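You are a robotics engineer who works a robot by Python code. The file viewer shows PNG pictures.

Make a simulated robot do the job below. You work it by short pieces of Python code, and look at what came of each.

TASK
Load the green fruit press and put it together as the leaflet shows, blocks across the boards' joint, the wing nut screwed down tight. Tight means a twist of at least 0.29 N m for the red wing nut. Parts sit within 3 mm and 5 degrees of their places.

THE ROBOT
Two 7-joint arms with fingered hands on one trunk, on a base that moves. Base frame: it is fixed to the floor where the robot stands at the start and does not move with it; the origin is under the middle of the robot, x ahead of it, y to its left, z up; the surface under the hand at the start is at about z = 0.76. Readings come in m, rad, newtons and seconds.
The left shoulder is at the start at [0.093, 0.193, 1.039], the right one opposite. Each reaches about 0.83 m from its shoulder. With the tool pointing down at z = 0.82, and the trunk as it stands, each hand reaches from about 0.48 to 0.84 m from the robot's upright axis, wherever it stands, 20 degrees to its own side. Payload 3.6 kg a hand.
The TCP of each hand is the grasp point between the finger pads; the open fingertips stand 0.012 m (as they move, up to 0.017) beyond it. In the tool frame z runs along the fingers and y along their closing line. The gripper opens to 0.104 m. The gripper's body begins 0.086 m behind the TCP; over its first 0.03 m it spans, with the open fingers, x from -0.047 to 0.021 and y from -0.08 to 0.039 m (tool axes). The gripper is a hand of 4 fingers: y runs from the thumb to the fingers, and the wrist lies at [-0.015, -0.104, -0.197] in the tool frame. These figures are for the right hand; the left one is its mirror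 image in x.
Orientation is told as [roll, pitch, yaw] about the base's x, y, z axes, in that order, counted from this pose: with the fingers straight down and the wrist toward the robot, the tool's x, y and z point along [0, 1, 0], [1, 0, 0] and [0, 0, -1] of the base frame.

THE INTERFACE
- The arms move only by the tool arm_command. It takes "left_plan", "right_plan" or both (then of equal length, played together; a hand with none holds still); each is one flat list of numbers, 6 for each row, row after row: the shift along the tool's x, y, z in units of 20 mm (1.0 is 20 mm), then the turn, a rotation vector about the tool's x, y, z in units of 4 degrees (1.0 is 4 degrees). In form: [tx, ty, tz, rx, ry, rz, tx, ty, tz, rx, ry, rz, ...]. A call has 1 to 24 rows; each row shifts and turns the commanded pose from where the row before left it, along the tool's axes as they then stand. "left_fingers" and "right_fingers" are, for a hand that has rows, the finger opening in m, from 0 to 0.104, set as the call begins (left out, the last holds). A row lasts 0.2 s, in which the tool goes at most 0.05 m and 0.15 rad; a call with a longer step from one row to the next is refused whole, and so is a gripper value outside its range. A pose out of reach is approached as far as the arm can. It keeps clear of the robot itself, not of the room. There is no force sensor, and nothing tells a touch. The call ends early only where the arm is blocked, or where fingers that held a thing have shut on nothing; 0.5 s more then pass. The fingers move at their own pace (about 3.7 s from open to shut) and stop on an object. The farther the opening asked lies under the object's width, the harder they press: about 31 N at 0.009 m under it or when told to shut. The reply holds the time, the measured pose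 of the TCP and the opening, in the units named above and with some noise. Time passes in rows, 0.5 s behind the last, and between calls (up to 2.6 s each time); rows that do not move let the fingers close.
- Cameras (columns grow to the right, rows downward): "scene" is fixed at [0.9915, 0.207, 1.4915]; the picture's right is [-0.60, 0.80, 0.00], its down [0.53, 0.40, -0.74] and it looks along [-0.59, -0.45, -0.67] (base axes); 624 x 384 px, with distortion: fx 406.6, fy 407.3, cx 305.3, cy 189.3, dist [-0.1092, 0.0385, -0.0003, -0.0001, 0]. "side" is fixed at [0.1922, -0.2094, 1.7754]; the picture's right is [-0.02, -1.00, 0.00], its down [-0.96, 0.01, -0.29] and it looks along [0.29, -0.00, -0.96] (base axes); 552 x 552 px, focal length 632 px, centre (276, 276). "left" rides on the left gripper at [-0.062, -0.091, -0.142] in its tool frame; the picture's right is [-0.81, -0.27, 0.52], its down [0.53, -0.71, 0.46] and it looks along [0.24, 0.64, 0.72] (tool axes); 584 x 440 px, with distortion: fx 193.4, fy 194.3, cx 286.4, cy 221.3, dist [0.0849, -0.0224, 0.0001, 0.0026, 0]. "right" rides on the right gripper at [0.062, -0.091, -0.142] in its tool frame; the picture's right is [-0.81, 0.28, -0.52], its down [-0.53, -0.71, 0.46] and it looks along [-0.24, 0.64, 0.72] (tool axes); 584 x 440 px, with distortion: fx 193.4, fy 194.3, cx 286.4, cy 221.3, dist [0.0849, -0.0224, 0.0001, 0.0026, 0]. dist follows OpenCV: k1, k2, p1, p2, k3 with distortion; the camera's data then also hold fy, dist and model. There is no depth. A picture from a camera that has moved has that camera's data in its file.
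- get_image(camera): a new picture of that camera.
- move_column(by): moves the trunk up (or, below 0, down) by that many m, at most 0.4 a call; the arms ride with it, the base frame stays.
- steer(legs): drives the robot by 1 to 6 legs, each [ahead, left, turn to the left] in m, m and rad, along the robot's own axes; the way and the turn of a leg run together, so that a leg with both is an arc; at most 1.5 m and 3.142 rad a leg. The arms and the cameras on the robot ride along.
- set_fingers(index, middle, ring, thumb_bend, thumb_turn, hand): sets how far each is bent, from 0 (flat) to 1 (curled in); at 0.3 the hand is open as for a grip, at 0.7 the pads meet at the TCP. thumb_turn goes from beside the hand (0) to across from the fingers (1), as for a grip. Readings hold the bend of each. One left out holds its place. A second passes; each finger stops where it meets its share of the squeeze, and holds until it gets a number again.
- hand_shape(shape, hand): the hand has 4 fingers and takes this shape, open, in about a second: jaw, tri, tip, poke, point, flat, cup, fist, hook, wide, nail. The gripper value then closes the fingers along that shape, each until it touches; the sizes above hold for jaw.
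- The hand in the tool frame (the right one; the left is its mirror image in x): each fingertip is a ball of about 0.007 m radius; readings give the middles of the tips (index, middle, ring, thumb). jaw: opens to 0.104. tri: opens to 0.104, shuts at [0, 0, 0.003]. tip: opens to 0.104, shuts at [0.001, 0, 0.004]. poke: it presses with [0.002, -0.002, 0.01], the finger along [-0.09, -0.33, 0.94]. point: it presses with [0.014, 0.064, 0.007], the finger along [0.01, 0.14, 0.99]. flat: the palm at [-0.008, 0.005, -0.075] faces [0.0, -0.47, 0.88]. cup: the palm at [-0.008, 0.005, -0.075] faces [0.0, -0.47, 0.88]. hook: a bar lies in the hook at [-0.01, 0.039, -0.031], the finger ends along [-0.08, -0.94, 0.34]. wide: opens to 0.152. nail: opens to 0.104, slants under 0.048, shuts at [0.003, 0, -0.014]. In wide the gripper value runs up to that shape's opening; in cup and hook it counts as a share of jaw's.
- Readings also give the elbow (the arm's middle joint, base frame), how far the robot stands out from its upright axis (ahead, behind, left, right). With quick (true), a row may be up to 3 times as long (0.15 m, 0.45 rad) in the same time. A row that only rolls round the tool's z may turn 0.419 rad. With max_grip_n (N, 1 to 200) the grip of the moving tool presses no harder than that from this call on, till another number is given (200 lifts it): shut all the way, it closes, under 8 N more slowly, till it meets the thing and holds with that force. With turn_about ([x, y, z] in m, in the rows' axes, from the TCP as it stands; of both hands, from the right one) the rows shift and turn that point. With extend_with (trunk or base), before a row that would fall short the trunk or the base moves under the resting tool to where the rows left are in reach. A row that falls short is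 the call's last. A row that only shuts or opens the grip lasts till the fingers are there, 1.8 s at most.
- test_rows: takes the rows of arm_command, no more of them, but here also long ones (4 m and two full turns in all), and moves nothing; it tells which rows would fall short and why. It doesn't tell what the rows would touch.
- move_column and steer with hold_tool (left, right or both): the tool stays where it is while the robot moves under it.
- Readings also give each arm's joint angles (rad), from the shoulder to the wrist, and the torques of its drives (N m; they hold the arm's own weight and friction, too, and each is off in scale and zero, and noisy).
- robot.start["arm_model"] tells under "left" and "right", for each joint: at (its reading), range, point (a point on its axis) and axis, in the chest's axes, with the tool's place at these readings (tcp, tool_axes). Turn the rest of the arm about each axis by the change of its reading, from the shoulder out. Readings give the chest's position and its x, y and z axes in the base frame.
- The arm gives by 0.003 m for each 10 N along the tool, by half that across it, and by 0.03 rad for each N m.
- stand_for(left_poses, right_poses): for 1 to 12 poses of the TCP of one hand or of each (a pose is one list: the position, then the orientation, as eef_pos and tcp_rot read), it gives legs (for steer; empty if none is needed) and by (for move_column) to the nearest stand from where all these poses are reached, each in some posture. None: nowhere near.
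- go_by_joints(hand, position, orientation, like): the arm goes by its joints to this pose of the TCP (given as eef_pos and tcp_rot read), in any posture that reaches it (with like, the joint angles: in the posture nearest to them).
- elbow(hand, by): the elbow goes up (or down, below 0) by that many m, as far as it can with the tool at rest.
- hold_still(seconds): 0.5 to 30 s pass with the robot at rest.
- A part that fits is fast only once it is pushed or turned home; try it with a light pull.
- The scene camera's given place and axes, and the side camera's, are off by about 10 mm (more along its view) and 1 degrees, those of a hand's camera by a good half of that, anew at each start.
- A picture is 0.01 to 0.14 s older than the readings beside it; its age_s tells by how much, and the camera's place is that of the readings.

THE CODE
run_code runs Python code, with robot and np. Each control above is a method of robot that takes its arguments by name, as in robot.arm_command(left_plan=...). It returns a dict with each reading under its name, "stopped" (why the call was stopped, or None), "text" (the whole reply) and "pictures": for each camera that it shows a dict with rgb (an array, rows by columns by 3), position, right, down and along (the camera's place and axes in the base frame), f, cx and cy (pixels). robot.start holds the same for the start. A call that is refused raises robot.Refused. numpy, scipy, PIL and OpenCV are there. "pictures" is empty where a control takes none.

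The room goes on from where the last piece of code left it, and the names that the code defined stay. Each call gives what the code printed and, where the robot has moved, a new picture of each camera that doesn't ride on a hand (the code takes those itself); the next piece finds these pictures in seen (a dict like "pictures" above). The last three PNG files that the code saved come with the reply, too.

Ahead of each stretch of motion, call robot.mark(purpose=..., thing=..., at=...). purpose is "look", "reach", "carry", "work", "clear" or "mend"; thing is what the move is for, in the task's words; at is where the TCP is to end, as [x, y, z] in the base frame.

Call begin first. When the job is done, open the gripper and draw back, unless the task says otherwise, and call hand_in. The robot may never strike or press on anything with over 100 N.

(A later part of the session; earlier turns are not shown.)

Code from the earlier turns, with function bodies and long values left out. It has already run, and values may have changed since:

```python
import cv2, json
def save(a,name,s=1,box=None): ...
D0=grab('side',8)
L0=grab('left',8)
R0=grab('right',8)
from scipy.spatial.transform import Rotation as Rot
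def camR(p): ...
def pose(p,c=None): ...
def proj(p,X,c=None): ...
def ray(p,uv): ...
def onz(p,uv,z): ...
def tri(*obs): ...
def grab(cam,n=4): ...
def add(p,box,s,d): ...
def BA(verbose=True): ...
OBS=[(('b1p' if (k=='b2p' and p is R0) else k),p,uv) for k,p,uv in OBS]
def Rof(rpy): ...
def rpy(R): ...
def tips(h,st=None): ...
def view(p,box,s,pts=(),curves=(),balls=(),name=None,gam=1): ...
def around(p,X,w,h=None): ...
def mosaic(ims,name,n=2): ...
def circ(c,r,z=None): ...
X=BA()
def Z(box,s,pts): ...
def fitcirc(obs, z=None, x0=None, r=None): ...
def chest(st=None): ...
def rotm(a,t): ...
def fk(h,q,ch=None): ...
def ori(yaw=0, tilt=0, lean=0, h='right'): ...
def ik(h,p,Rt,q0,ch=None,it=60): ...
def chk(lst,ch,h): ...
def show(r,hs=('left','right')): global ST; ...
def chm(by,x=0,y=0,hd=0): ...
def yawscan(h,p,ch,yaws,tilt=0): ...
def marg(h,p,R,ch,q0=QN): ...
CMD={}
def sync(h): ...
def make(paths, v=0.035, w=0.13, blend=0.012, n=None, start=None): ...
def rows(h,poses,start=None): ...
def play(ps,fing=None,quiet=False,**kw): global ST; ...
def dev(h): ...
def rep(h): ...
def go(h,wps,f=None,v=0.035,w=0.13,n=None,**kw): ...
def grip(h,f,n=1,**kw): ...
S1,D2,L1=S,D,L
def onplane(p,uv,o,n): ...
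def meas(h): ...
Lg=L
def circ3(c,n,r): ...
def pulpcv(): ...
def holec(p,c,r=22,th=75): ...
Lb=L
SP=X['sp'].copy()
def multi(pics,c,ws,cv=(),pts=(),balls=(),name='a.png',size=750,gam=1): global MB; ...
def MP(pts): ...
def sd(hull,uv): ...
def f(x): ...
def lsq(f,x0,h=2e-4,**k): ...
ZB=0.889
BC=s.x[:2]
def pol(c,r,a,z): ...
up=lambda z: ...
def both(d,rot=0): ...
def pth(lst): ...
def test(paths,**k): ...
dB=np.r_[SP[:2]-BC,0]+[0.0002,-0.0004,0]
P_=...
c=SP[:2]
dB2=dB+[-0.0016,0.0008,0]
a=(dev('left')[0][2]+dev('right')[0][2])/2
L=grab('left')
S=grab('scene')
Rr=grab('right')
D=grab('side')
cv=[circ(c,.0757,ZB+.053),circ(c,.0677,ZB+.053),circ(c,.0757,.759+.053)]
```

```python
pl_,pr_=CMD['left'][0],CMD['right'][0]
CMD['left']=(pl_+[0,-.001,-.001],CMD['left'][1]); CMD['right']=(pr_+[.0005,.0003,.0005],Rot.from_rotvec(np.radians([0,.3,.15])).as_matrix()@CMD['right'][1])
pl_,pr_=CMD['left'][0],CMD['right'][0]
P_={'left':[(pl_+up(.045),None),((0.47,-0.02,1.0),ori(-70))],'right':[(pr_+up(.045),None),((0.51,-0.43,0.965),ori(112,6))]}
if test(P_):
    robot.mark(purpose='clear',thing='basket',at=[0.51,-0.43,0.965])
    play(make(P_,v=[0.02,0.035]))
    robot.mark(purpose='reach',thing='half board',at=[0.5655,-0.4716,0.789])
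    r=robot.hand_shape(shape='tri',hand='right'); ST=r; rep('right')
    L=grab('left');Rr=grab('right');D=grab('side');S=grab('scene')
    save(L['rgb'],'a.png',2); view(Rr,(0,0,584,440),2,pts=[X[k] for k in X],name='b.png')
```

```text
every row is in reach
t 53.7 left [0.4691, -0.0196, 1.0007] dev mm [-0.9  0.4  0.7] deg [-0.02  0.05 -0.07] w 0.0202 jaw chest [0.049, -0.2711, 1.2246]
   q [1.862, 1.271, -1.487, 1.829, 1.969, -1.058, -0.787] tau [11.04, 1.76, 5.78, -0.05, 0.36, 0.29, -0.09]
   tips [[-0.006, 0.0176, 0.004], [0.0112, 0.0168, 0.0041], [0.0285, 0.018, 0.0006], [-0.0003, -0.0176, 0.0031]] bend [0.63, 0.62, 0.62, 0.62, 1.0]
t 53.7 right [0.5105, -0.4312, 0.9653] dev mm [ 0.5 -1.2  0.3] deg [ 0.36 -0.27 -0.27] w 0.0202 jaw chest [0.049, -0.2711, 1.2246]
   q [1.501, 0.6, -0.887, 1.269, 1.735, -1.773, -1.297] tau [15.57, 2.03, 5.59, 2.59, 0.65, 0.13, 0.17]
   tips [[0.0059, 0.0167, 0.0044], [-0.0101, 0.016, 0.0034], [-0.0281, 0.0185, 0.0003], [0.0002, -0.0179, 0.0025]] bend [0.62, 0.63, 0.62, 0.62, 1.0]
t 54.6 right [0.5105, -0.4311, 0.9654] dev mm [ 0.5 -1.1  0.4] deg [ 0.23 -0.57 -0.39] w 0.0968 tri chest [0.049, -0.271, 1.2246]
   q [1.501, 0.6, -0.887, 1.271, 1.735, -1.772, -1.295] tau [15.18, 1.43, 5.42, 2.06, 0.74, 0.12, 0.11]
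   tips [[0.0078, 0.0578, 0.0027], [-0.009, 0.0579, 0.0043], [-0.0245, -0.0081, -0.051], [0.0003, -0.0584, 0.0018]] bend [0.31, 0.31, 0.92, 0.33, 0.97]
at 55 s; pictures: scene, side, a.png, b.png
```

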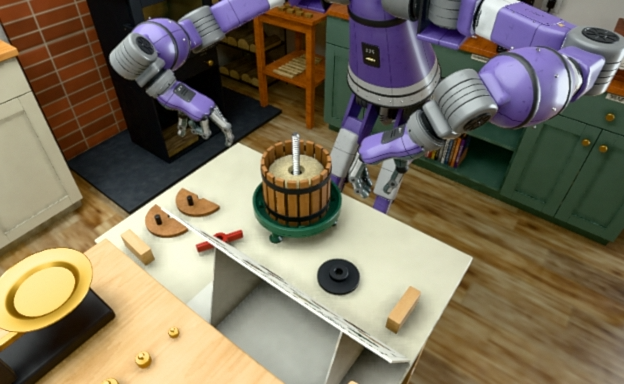

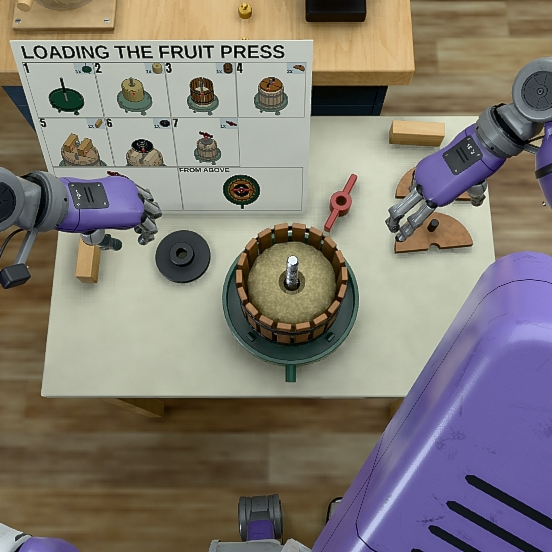

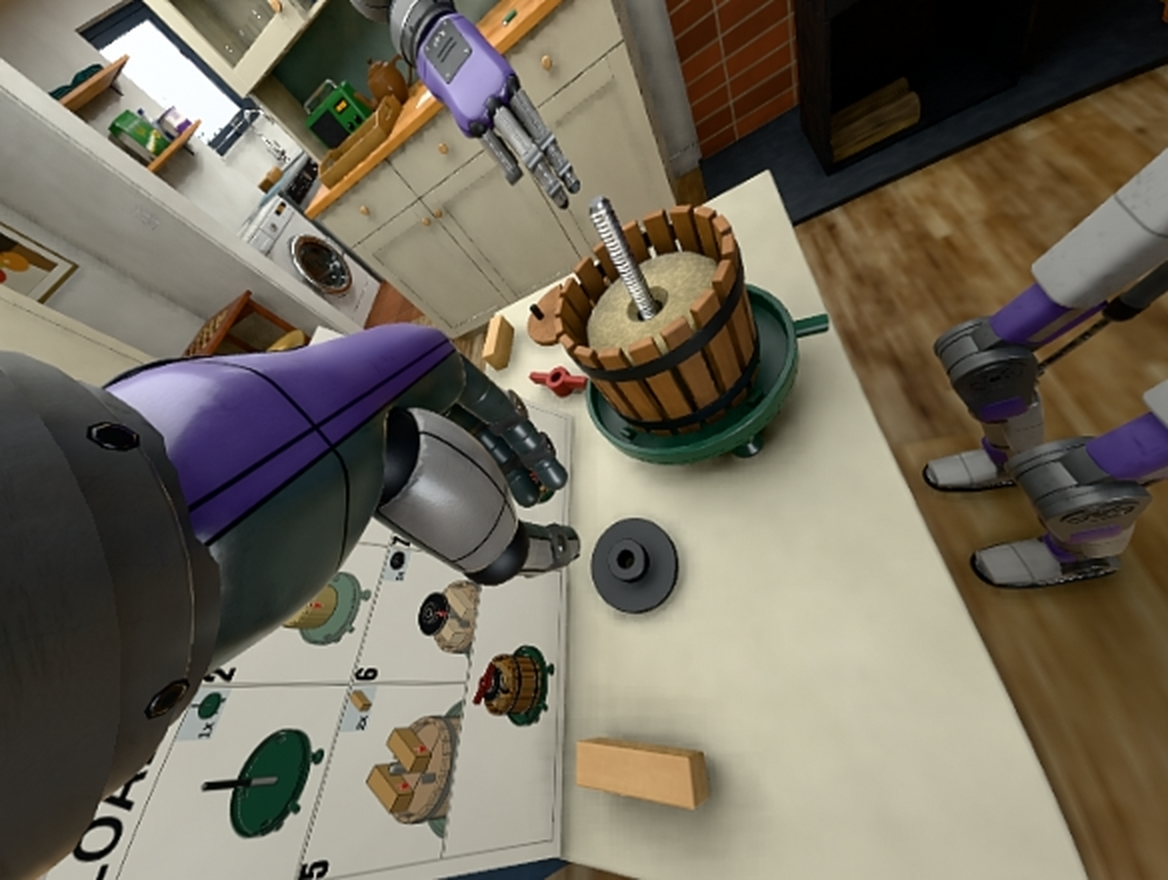

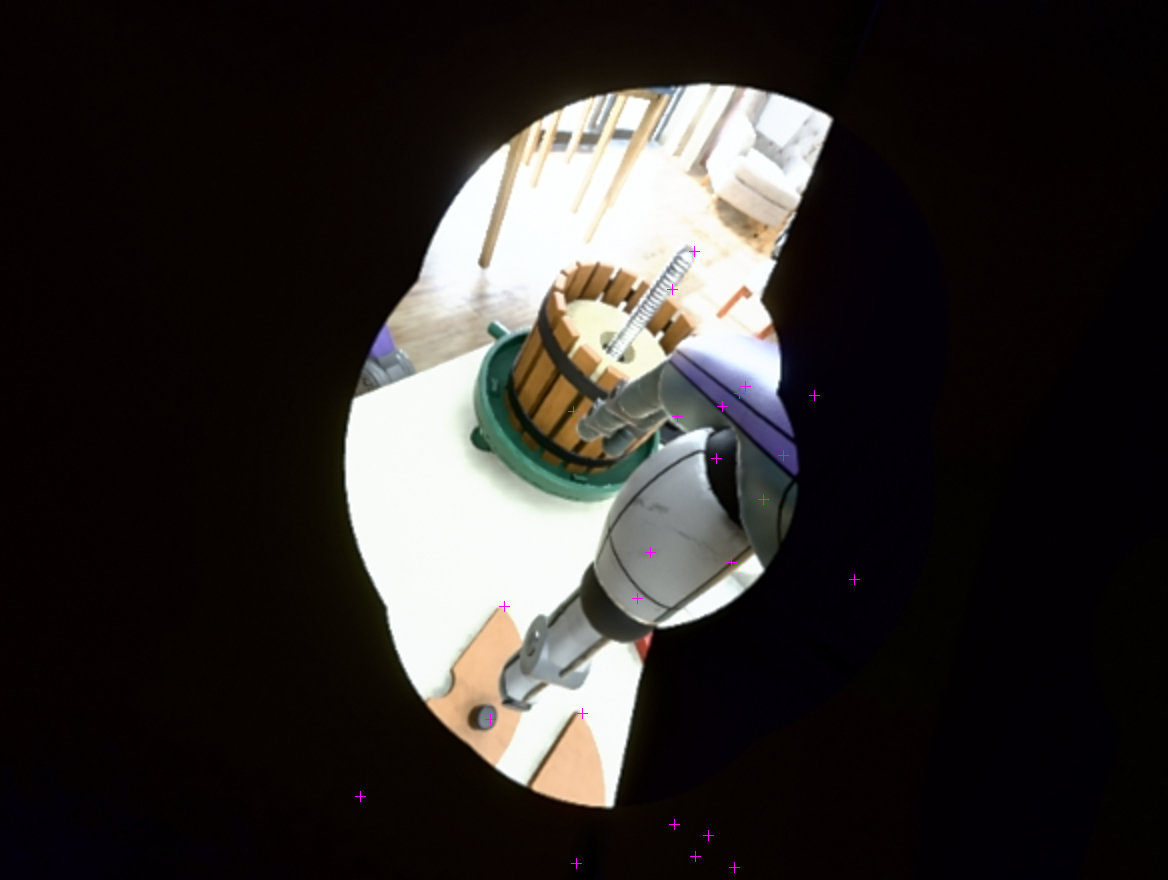

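```python
L5=grab('left',10); D5=grab('side',10)
lf=np.array([X[k] for k in X if k.startswith('lf')]); o=lf.mean(0); nL=np.linalg.svd(lf-o)[2][2]; nL*=np.sign(nL[2])
ex=np.cross([0,0,1],nL); ex/=np.linalg.norm(ex); ex*=-np.sign(ex[1]); ey=np.cross(nL,ex); ey*=-np.sign(ey[2])
def rect(p,c,w,h,res,ex=ex,ey=ey):
    u,v=np.meshgrid(np.arange(-w/2,w/2,res),np.arange(-h/2,h/2,res)); Pn=c+u.reshape(-1,1)*ex+v.reshape(-1,1)*ey
    q=(proj(p,Pn)-0.5).astype(np.float32).reshape(*u.shape,2)
    return np.clip(cv2.remap(p['rgb'].astype(np.float32),q,None,cv2.INTER_CUBIC),0,255).astype(np.uint8)
c5=onplane(D5,(79,148),o,nL)
mosaic([rect(q,c5,.084,.084,.00012) for q in (L5,L1,D5,R0)],'a.png')
cA=onplane(D5,(241.5,190),o,nL)
mosaic([rect(q,cA,.084,.084,.00012) for q in (Lb,L0,D5,Lg)],'b.png')
view(D5,(370,110,500,270),7,pts=[X[k] for k in X],balls=tips('right'),name='c.png');
```

```text
at 59 s; pictures: a.png, b.png, c.png
```

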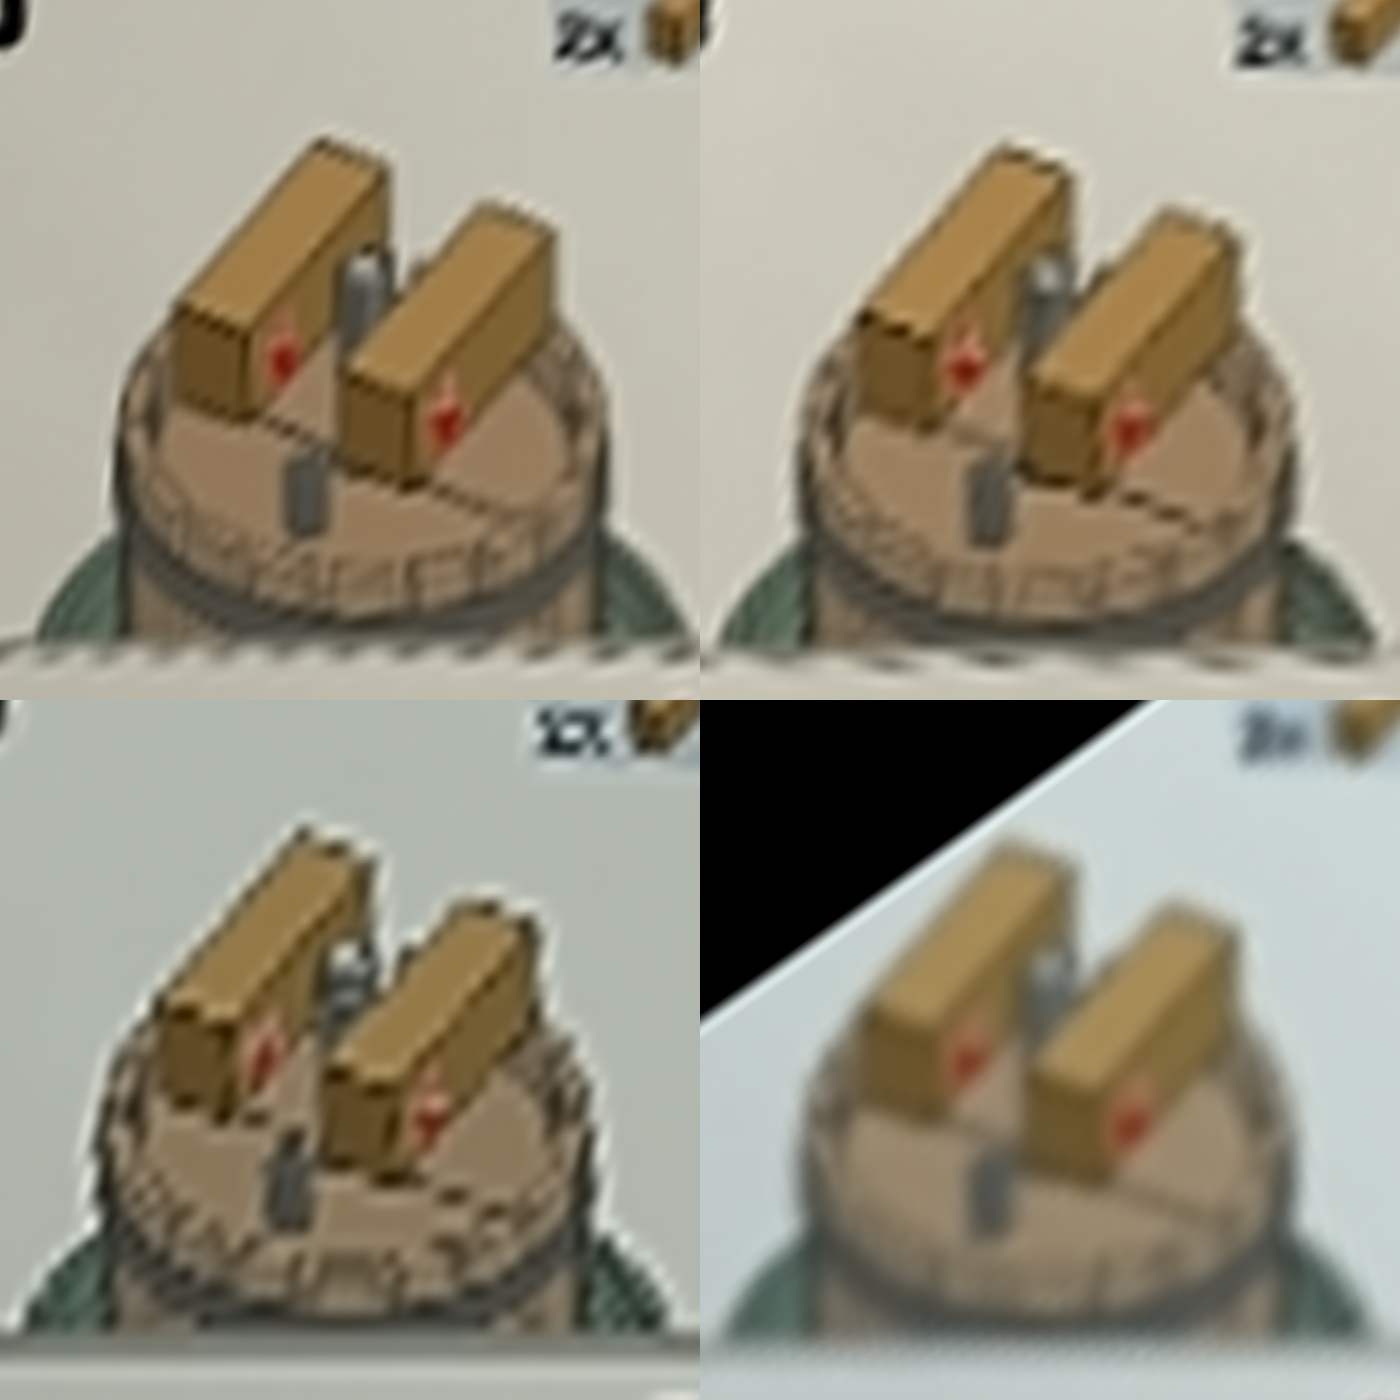

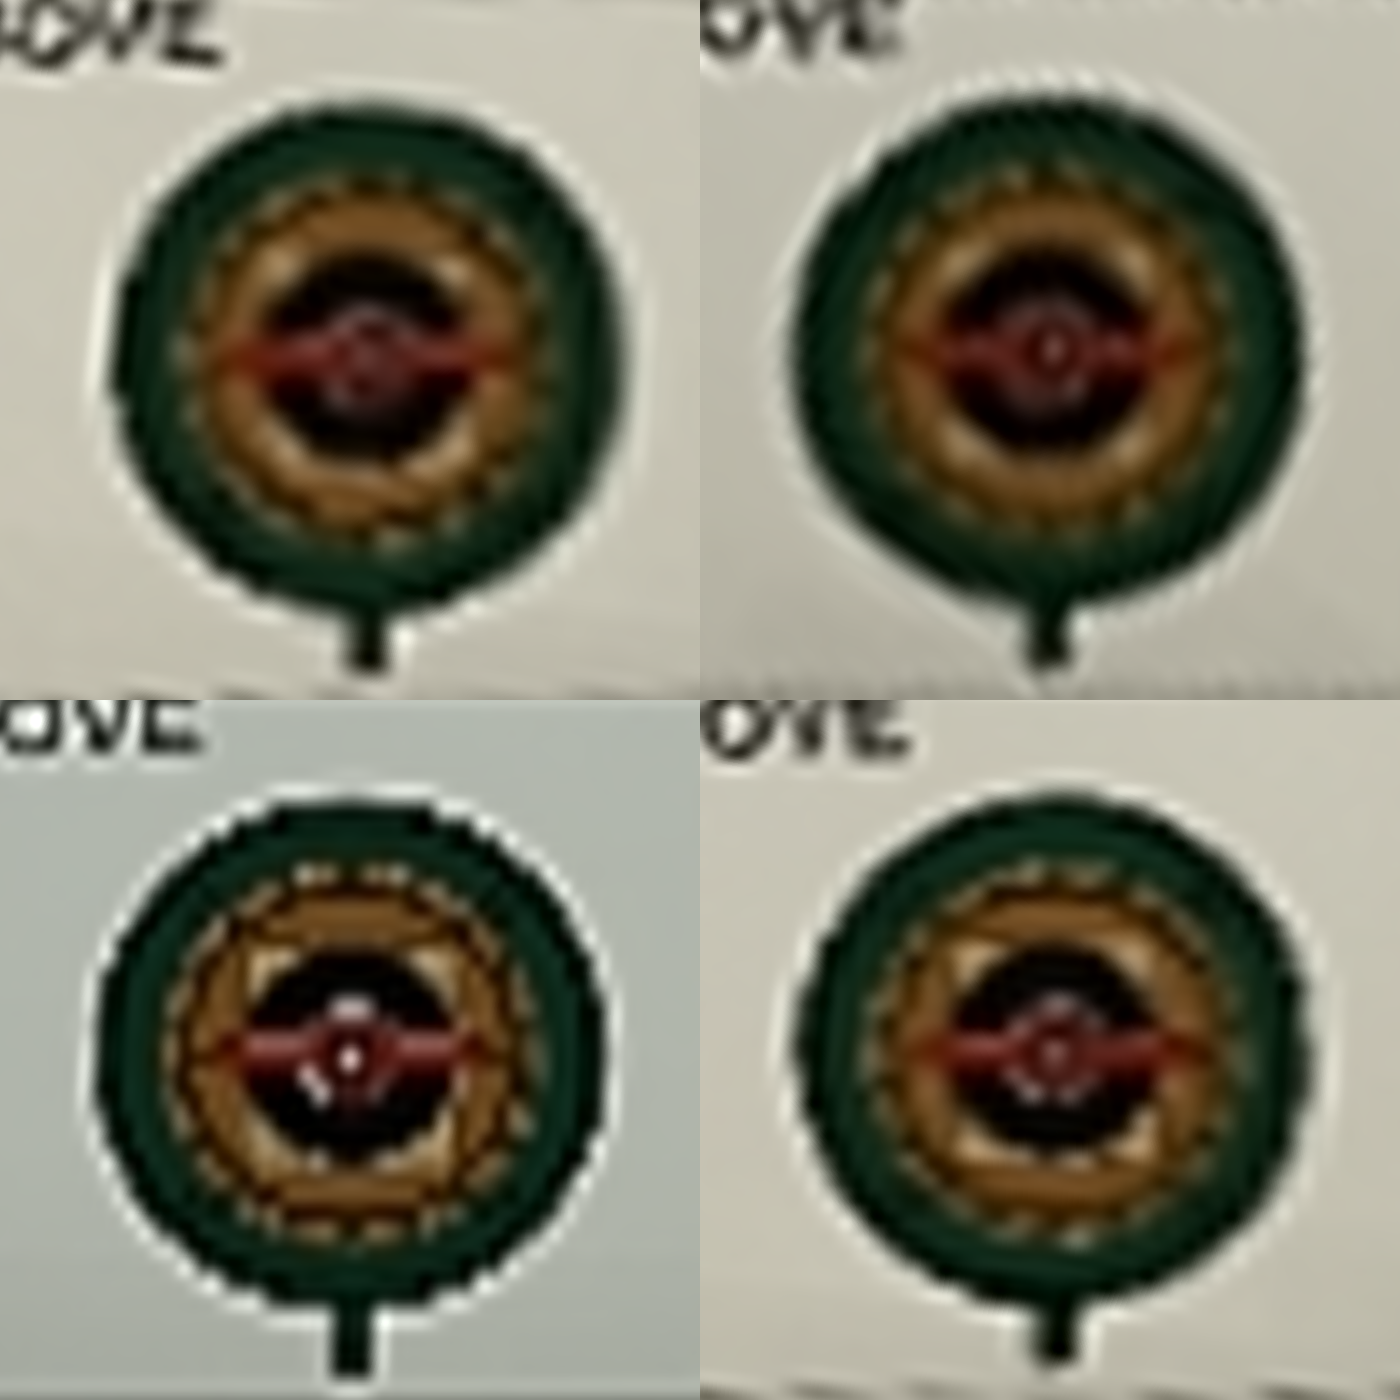

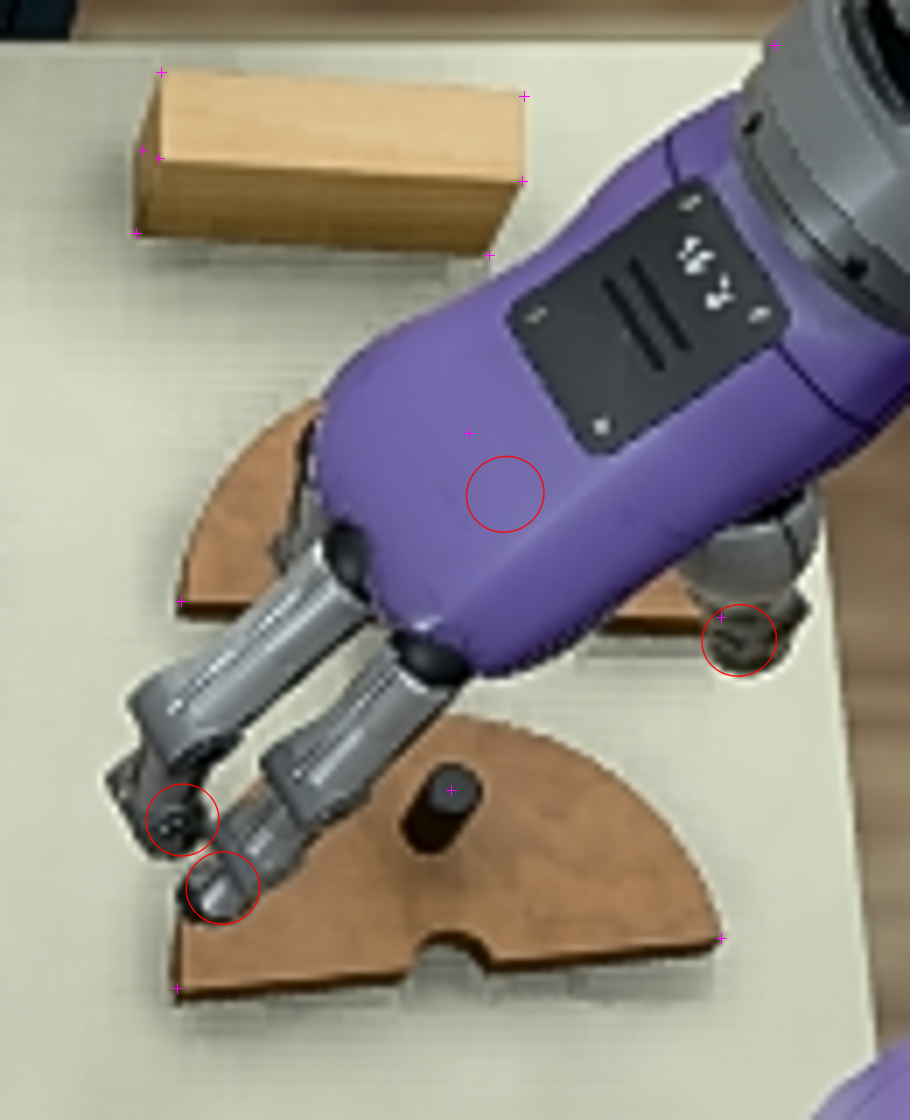

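```python
K2=X['k2'].copy(); K1=X['k1'].copy()
for nm,k,a,b in [('b2',K2,'b2p','b2m'),('b1',K1,'b1p','b1m')]:
    pa,pb=[onz(D0,[uv for kk,p,uv in OBS if kk==q and p is D0][0],.7697) for q in (a,b)]
    e=pa-pb; m=(pa+pb)/2; print(nm,'normal',np.degrees(np.arctan2(-e[0],e[1])),'mid',m,'knob',k-m,np.linalg.norm(e))
for by in [0.18,0.14,0.11,0.08]:
    ch=chm(by,0.0083,-0.271)
    print(by,'pick',yawscan('right',(.5655,-.4716,.789),ch,[110,120,125,130,135,140],10),'| place',yawscan('right',(.40,-.23,.941),ch,[-35,-45,-50,-55,-60,-65],10),'| hi',yawscan('right',(.39,-.23,.98),ch,[-35,-45,-55,-65],10),'| b1',yawscan('right',(.657,-.484,.789),ch,[30,40,50,60],10))
test({'right':[((.48,-.40,1.0),ori(60,10)),((.37,-.30,1.0),ori(-20,10)),((.38,-.23,.985),ori(-55,10)),((.40,-.23,.941),ori(-55,10))]})
```

```text
b2 normal 4.746505638263221 mid [ 0.5306 -0.4739  0.7697] knob [0.0349 0.0023 0.0258] 0.13185983459100364
b1 normal -2.856608135509505 mid [ 0.6221 -0.4823  0.7697] knob [ 0.0349 -0.0015  0.0264] 0.13195756707446965
0.18 pick 110:X 120:X 125:X 130:X 135:X 140:X | place -35:0.25 -45:0.12 -50:0.06 -55:0.00 -60:0.00 -65:X | hi -35:0.22 -45:0.09 -55:0.00 -65:X | b1 30:0.65 40:0.28 50:X 60:X
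0.14 pick 110:X 120:X 125:X 130:X 135:X 140:X | place -35:0.23 -45:0.10 -50:0.04 -55:0.00 -60:X -65:X | hi -35:0.23 -45:0.09 -55:X -65:X | b1 30:0.89 40:0.69 50:0.35 60:X
0.11 pick 110:0.38 120:X 125:X 130:X 135:X 140:X | place -35:0.23 -45:0.10 -50:0.04 -55:0.00 -60:X -65:X | hi -35:0.25 -45:0.12 -55:0.01 -65:0.00 | b1 30:1.01 40:0.85 50:0.63 60:X
0.08 pick 110:0.41 120:0.31 125:0.25 130:0.20 135:X 140:X | place -35:0.25 -45:0.12 -50:0.06 -55:0.01 -60:0.00 -65:0.00 | hi -35:0.29 -45:0.16 -55:0.05 -65:0.00 | b1 30:1.11 40:0.97 50:0.78 60:0.52
right hand would fall short: row 16 (row 16: joint 4 at its end (1 is at the shoulder); short by 0.011 m and 0.087 rad; another posture of the arm reaches the last pose; with extend_with the robot looks for a place from which the rows are in reach)
right fingertips at the last pose, as now bent (base frame): [[0.44, -0.273, 0.94], [0.427, -0.283, 0.936], [0.368, -0.244, 0.991], [0.367, -0.18, 0.939]]
at 61 s; pictures: scene, side
```

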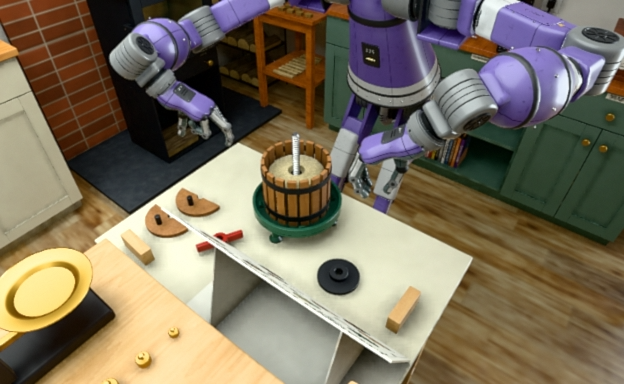

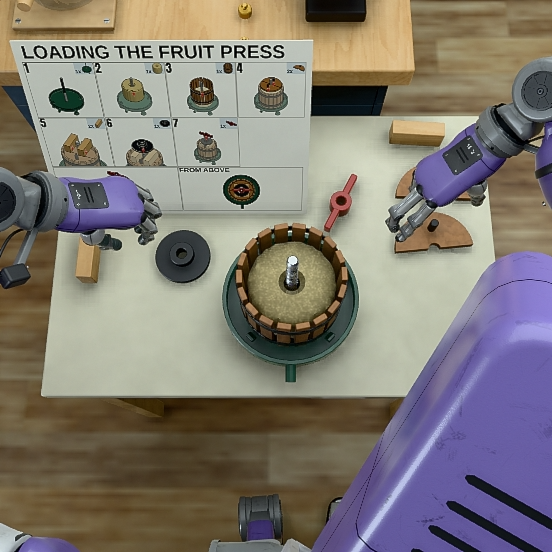

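```python
def Rz(a): return Rot.from_euler('z',a,degrees=True).as_matrix()
for by in [0.09,0.06]:
  ch=chm(by,0.0083,-0.271)
  for tilt,lean in [(6,0),(6,-8),(10,-8),(10,-12)]:
    o=[]
    for y in [120,127,134,141]:
        R=ori(y,tilt,lean); m1,q1=marg('right',(.5655,-.4716,.789),R,ch,np.array([1.8,.8,-1.5,1,2,-1.5,-1.8])); m2,q2=marg('right',(.401,-.23,.941),Rz(-184.7)@R,ch,np.array([2.4,0,-1.7,2.1,1.5,-1.5,2.5])); m3,q3=marg('right',(.395,-.23,1.05),Rz(-184.7)@R,ch,q2)
        o.append(f'{y}: {m1:.2f}/{m2:.2f}/{m3:.2f}')
    print(by,tilt,lean,' | '.join(o),q1.round(2),q2.round(2))
  print(' blockR',[(t,round(marg('right',(.739,-.459,.795),ori(85,t),ch)[0],2)) for t in (-15,-20,-25,-30,-35)],marg('right',(.739,-.459,.79),ori(-5),ch)[0],[(t,round(marg('right',(.739,-.459,.795),ori(-95,t),ch,np.array([2,.3,-1.7,1,1,-1.5,2.5]))[0],2)) for t in (0,10,20,30)])
  print(' place blk',[(t,round(marg('right',(.436,-.261,.955),ori(0,t),ch)[0],2)) for t in (0,-20,-30)])
```

```text
0.09 6 0 120: 0.38/0.01/0.15 | 127: 0.31/0.06/0.17 | 134: 0.24/0.12/0.20 | 141: -0.01/0.20/0.22 [ 1.88  0.22 -1.8   0.3   2.14 -1.83 -2.35] [ 2.55  0.01 -1.87  2.08  1.52 -1.67  2.8 ]
0.09 6 -8 120: 0.50/0.03/0.16 | 127: 0.46/0.09/0.22 | 134: 0.42/0.18/0.25 | 141: 0.39/0.27/0.27 [ 1.95  0.41 -1.81  0.76  2.08 -1.62 -2.11] [ 2.5   0.11 -1.83  2.09  1.53 -1.61  2.73]
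0.09 10 -8 120: 0.44/0.00/0.09 | 127: 0.40/0.01/0.17 | 134: 0.36/0.10/0.25 | 141: 0.33/0.20/0.28 [ 1.95  0.33 -1.85  0.65  2.09 -1.68 -2.12] [ 2.47  0.14 -1.81  2.14  1.46 -1.63  2.8 ]
0.09 10 -12 120: 0.49/0.00/0.10 | 127: 0.45/0.03/0.19 | 134: 0.43/0.13/0.28 | 141: 0.40/0.24/0.31 [ 1.97  0.39 -1.84  0.8   2.03 -1.6  -2.02] [ 2.45  0.19 -1.79  2.14  1.47 -1.6   2.76]
 blockR [(-15, np.float64(-0.22)), (-20, np.float64(-0.11)), (-25, np.float64(0.31)), (-30, np.float64(0.6)), (-35, np.float64(0.76))] 0.7505083393373932 [(0, np.float64(-0.52)), (10, np.float64(-0.29)), (20, np.float64(-0.08)), (30, np.float64(0.49))]
 place blk [(0, np.float64(0.26)), (-20, np.float64(0.37)), (-30, np.float64(0.31))]
0.06 6 0 120: 0.39/0.03/0.09 | 127: 0.33/0.09/0.11 | 134: 0.27/0.15/0.14 | 141: 0.22/0.23/0.16 [ 2.01  0.34 -1.86  0.58  2.23 -1.78 -2.22] [ 2.64  0.03 -1.81  2.09  1.59 -1.7   2.77]
0.06 6 -8 120: 0.49/0.05/0.13 | 127: 0.45/0.12/0.16 | 134: 0.41/0.20/0.19 | 141: 0.38/0.30/0.21 [ 2.05  0.46 -1.83  0.89  2.11 -1.63 -2.05] [ 2.59  0.13 -1.77  2.09  1.6  -1.64  2.7 ]
0.06 10 -8 120: 0.43/0.00/0.11 | 127: 0.39/0.04/0.16 | 134: 0.36/0.13/0.19 | 141: 0.33/0.23/0.22 [ 2.06  0.4  -1.88  0.79  2.13 -1.68 -2.04] [ 2.57  0.15 -1.76  2.15  1.54 -1.65  2.78]
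0.06 10 -12 120: 0.47/0.00/0.12 | 127: 0.44/0.06/0.19 | 134: 0.42/0.15/0.22 | 141: 0.39/0.26/0.24 [ 2.07  0.44 -1.86  0.92  2.06 -1.61 -1.96] [ 2.55  0.2  -1.74  2.14  1.55 -1.62  2.74]
 blockR [(-15, np.float64(-0.14)), (-20, np.float64(-0.02)), (-25, np.float64(0.57)), (-30, np.float64(0.76)), (-35, np.float64(0.89))] 0.7791493345035241 [(0, np.float64(-0.44)), (10, np.float64(-0.2)), (20, np.float64(0.34)), (30, np.float64(0.46))]
 place blk [(0, np.float64(0.26)), (-20, np.float64(0.33)), (-30, np.float64(0.27))]
at 61 s; pictures: none, as the robot has not moved
```

```python
robot.mark(purpose='reach',thing='half board',at=[0.5655,-0.4716,0.789])
r=robot.move_column(by=-0.10,hold_tool='left'); show(r); sync('left'); sync('right')
Rk=ori(131,7,-5); Rk2=Rz(-184.75)@Rk
kt=np.array([-0.0003,-0.001,0.0037])   # knob axis point at pad height, tool frame
pk=np.r_[K2[:2],0.7865]-Rk@kt
pk2=np.r_[SP[0]-0.0355,SP[1],0.7865+0.152]-Rk2@kt
print(pk,pk2)
W=[(pk+up(.03),Rk),(pk,Rk),(pk+up(.04),Rk),((.52,-.42,.95),Rz(-60)@Rk),((.47,-.37,1.03),Rz(-150)@Rk),((.43,-.31,1.06),Rz(-180)@Rk),(pk2+[-.006,0,.11],Rk2),(pk2,Rk2)]
test({'right':W[:2]}); 
def testw(h,W):
    t=robot.test_rows(**{h+'_plan':rows(h,[(np.array(p,float),R) for p,R in W])})['text']; print(t.split('\n')[0]); return t.startswith('every')
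testw('right',W)
```

```text
t 62.9 stopped None base [0.0083, -0.2713, 0.001] chest [0.0719, -0.2712, 1.1248]
left [0.4683, -0.0191, 1.0016] [  0.1   0.  -70.1] w 0.0202 jaw q [2.175, 1.304, -1.354, 1.88, 2.044, -1.29, -0.641] 
   tips [[-0.006, 0.0176, 0.004], [0.0112, 0.0168, 0.0041], [0.0285, 0.018, 0.0006], [-0.0003, -0.0176, 0.0031]] tau [9.53, -0.42, 5.07, -0.27, 0.31, 0.48, -0.21]
right [0.5086, -0.4318, 0.8658] [  5.9   0.  112. ] w 0.0969 tri q [1.47, 0.52, -0.572, 1.393, 1.552, -1.953, -1.216] 
   tips [[0.0078, 0.0578, 0.0027], [-0.0093, 0.0595, 0.0043], [-0.025, -0.0069, -0.0548], [0.0007, -0.0598, 0.0019]] tau [15.0, 1.69, 4.39, 3.39, 0.74, 0.12, 0.12]
[ 0.5647 -0.4705  0.7901] [ 0.4012 -0.2315  0.9421]
every row is in reach
every row is in reach
at 63 s; pictures: scene, side
```

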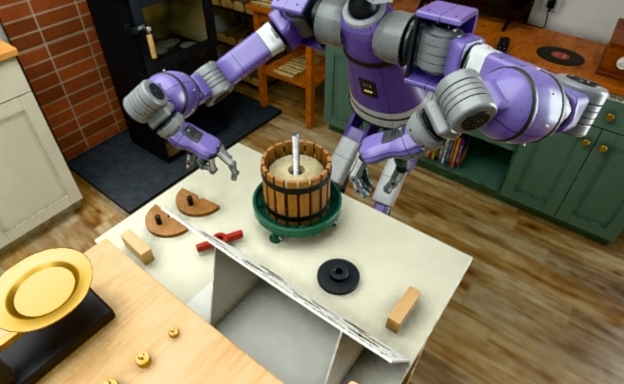

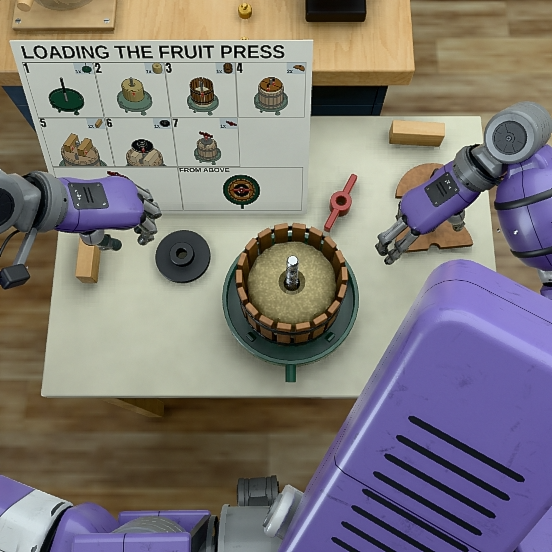

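```python
go('right',[(pk+up(.024),Rk)],f=0.034,w=0.05)
L=grab('left');S=grab('scene');Rr=grab('right');D=grab('side')
def boardcv(m,ang,n=None):
    th=np.radians(np.linspace(-90,90,50)+ang); a=np.c_[m[0]+.066*np.cos(th),m[1]+.066*np.sin(th),np.full(50,m[2])]; b=np.c_[m[0]+.0105*np.cos(th),m[1]+.0105*np.sin(th),np.full(50,m[2])]
    k=pol(m,.035,ang,m[2]+.026); return [np.r_[a,b[::-1],a[:1]],circ(k,.0068)]
multi([Rr,D,S],K2,[160,100,80],boardcv((.5306,-.4739,.7697),4.75),balls=tips('right'))
```

```text
t 67.3 right [0.5648, -0.4695, 0.8135] dev mm [ 0.1  1.  -0.6] deg [ 0.01 -0.08 -0.02] w 0.0336 tri chest [0.072, -0.2707, 1.1262]
   q [1.768, 0.431, -1.08, 0.819, 1.599, -1.887, -1.855] tau [16.93, 0.13, 4.18, 1.61, 0.59, -0.32, 0.11]
   tips [[0.0084, 0.0234, 0.0043], [-0.009, 0.0247, 0.0039], [-0.025, -0.0069, -0.0548], [0.0, -0.0258, 0.0034]] bend [0.57, 0.57, 0.95, 0.58, 1.0]
{'right': (200, 188, 360, 348), 'side': (384, 172, 484, 272), 'scene': (149, 157, 229, 237)}
at 67 s; pictures: scene, side, a.png
```

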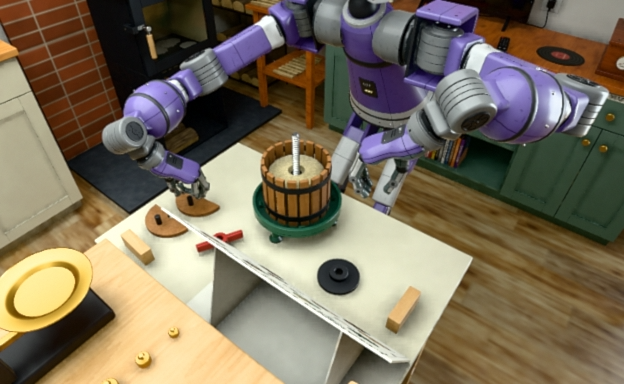

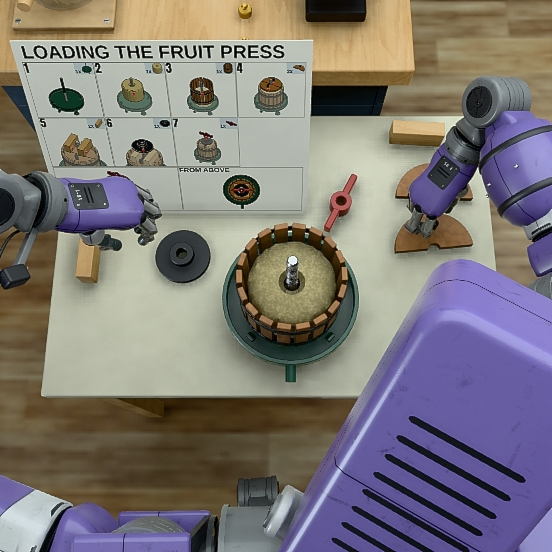

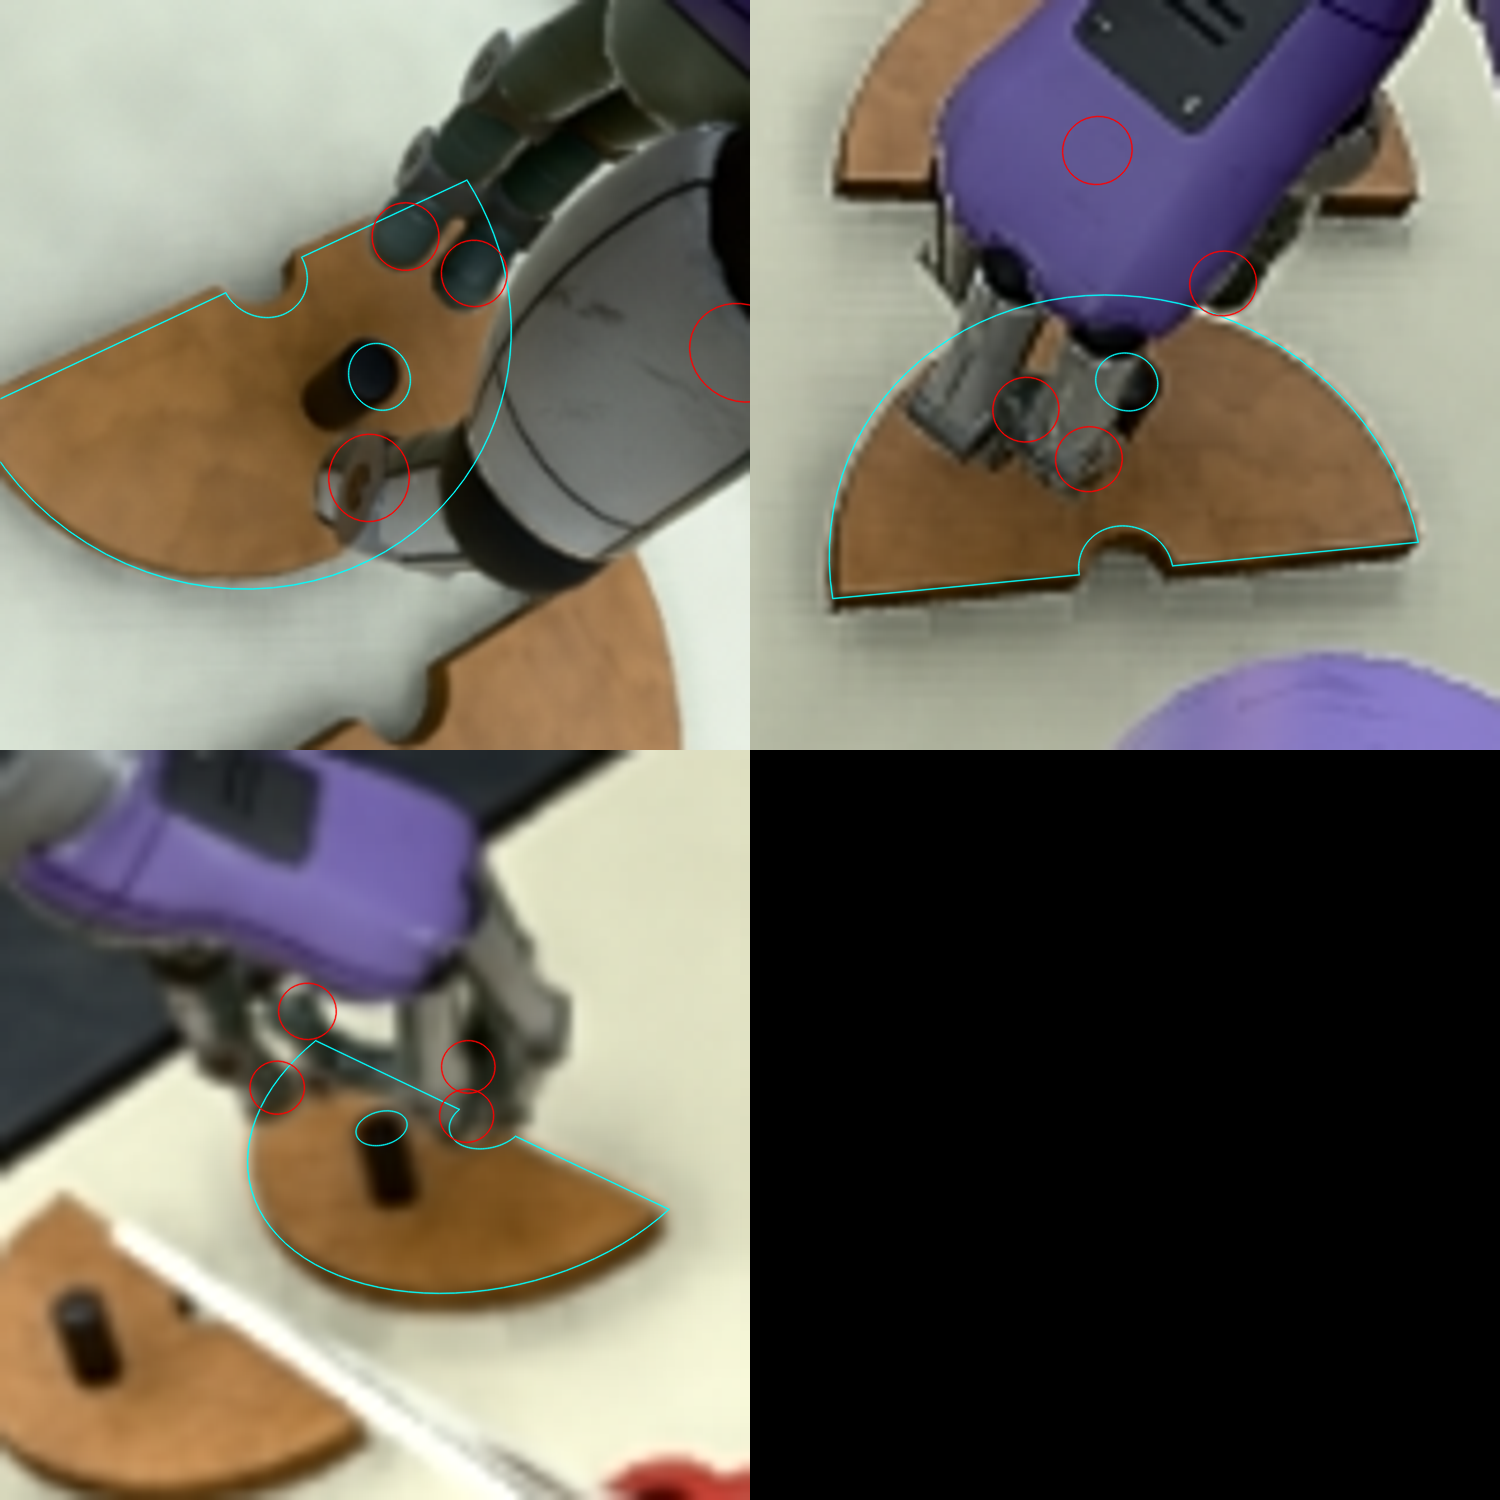

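```python
Rpre=Rr
for k,(p_,uv) in zip(['k2'],MP([(372,374)])): OBS.append((k,p_,uv))
pk=pk+[-0.0012,-0.0006,0]
go('right',[(pk,Rk)],v=0.015,f=0.024,quiet=True)
grip('right',0.0,max_grip_n=12)
Rr=grab('right');S=grab('scene');D=grab('side')
multi([Rr,D,S],K2,[160,100,80],boardcv((.5306,-.4739,.7697),4.75),balls=tips('right'))
```

```text
t 69.9 right [0.5644, -0.47, 0.7893] dev mm [ 0.9  1.1 -0.8] deg [ 0.1  -0.   -0.13] w 0.0058 tri chest [0.072, -0.2707, 1.1262]
   q [1.738, 0.414, -1.086, 0.777, 1.578, -1.852, -1.899] tau [16.88, 0.32, 4.43, 2.25, 0.56, -0.27, 0.1]
   tips [[0.0092, 0.0094, 0.0029], [-0.0092, 0.0099, 0.0038], [-0.0248, -0.0069, -0.0605], [0.0004, -0.0106, 0.0036]] bend [0.68, 0.68, 0.98, 0.68, 1.0]
{'right': (211, 183, 371, 343), 'side': (384, 172, 484, 272), 'scene': (149, 157, 229, 237)}
at 70 s; pictures: scene, side, a.png
```

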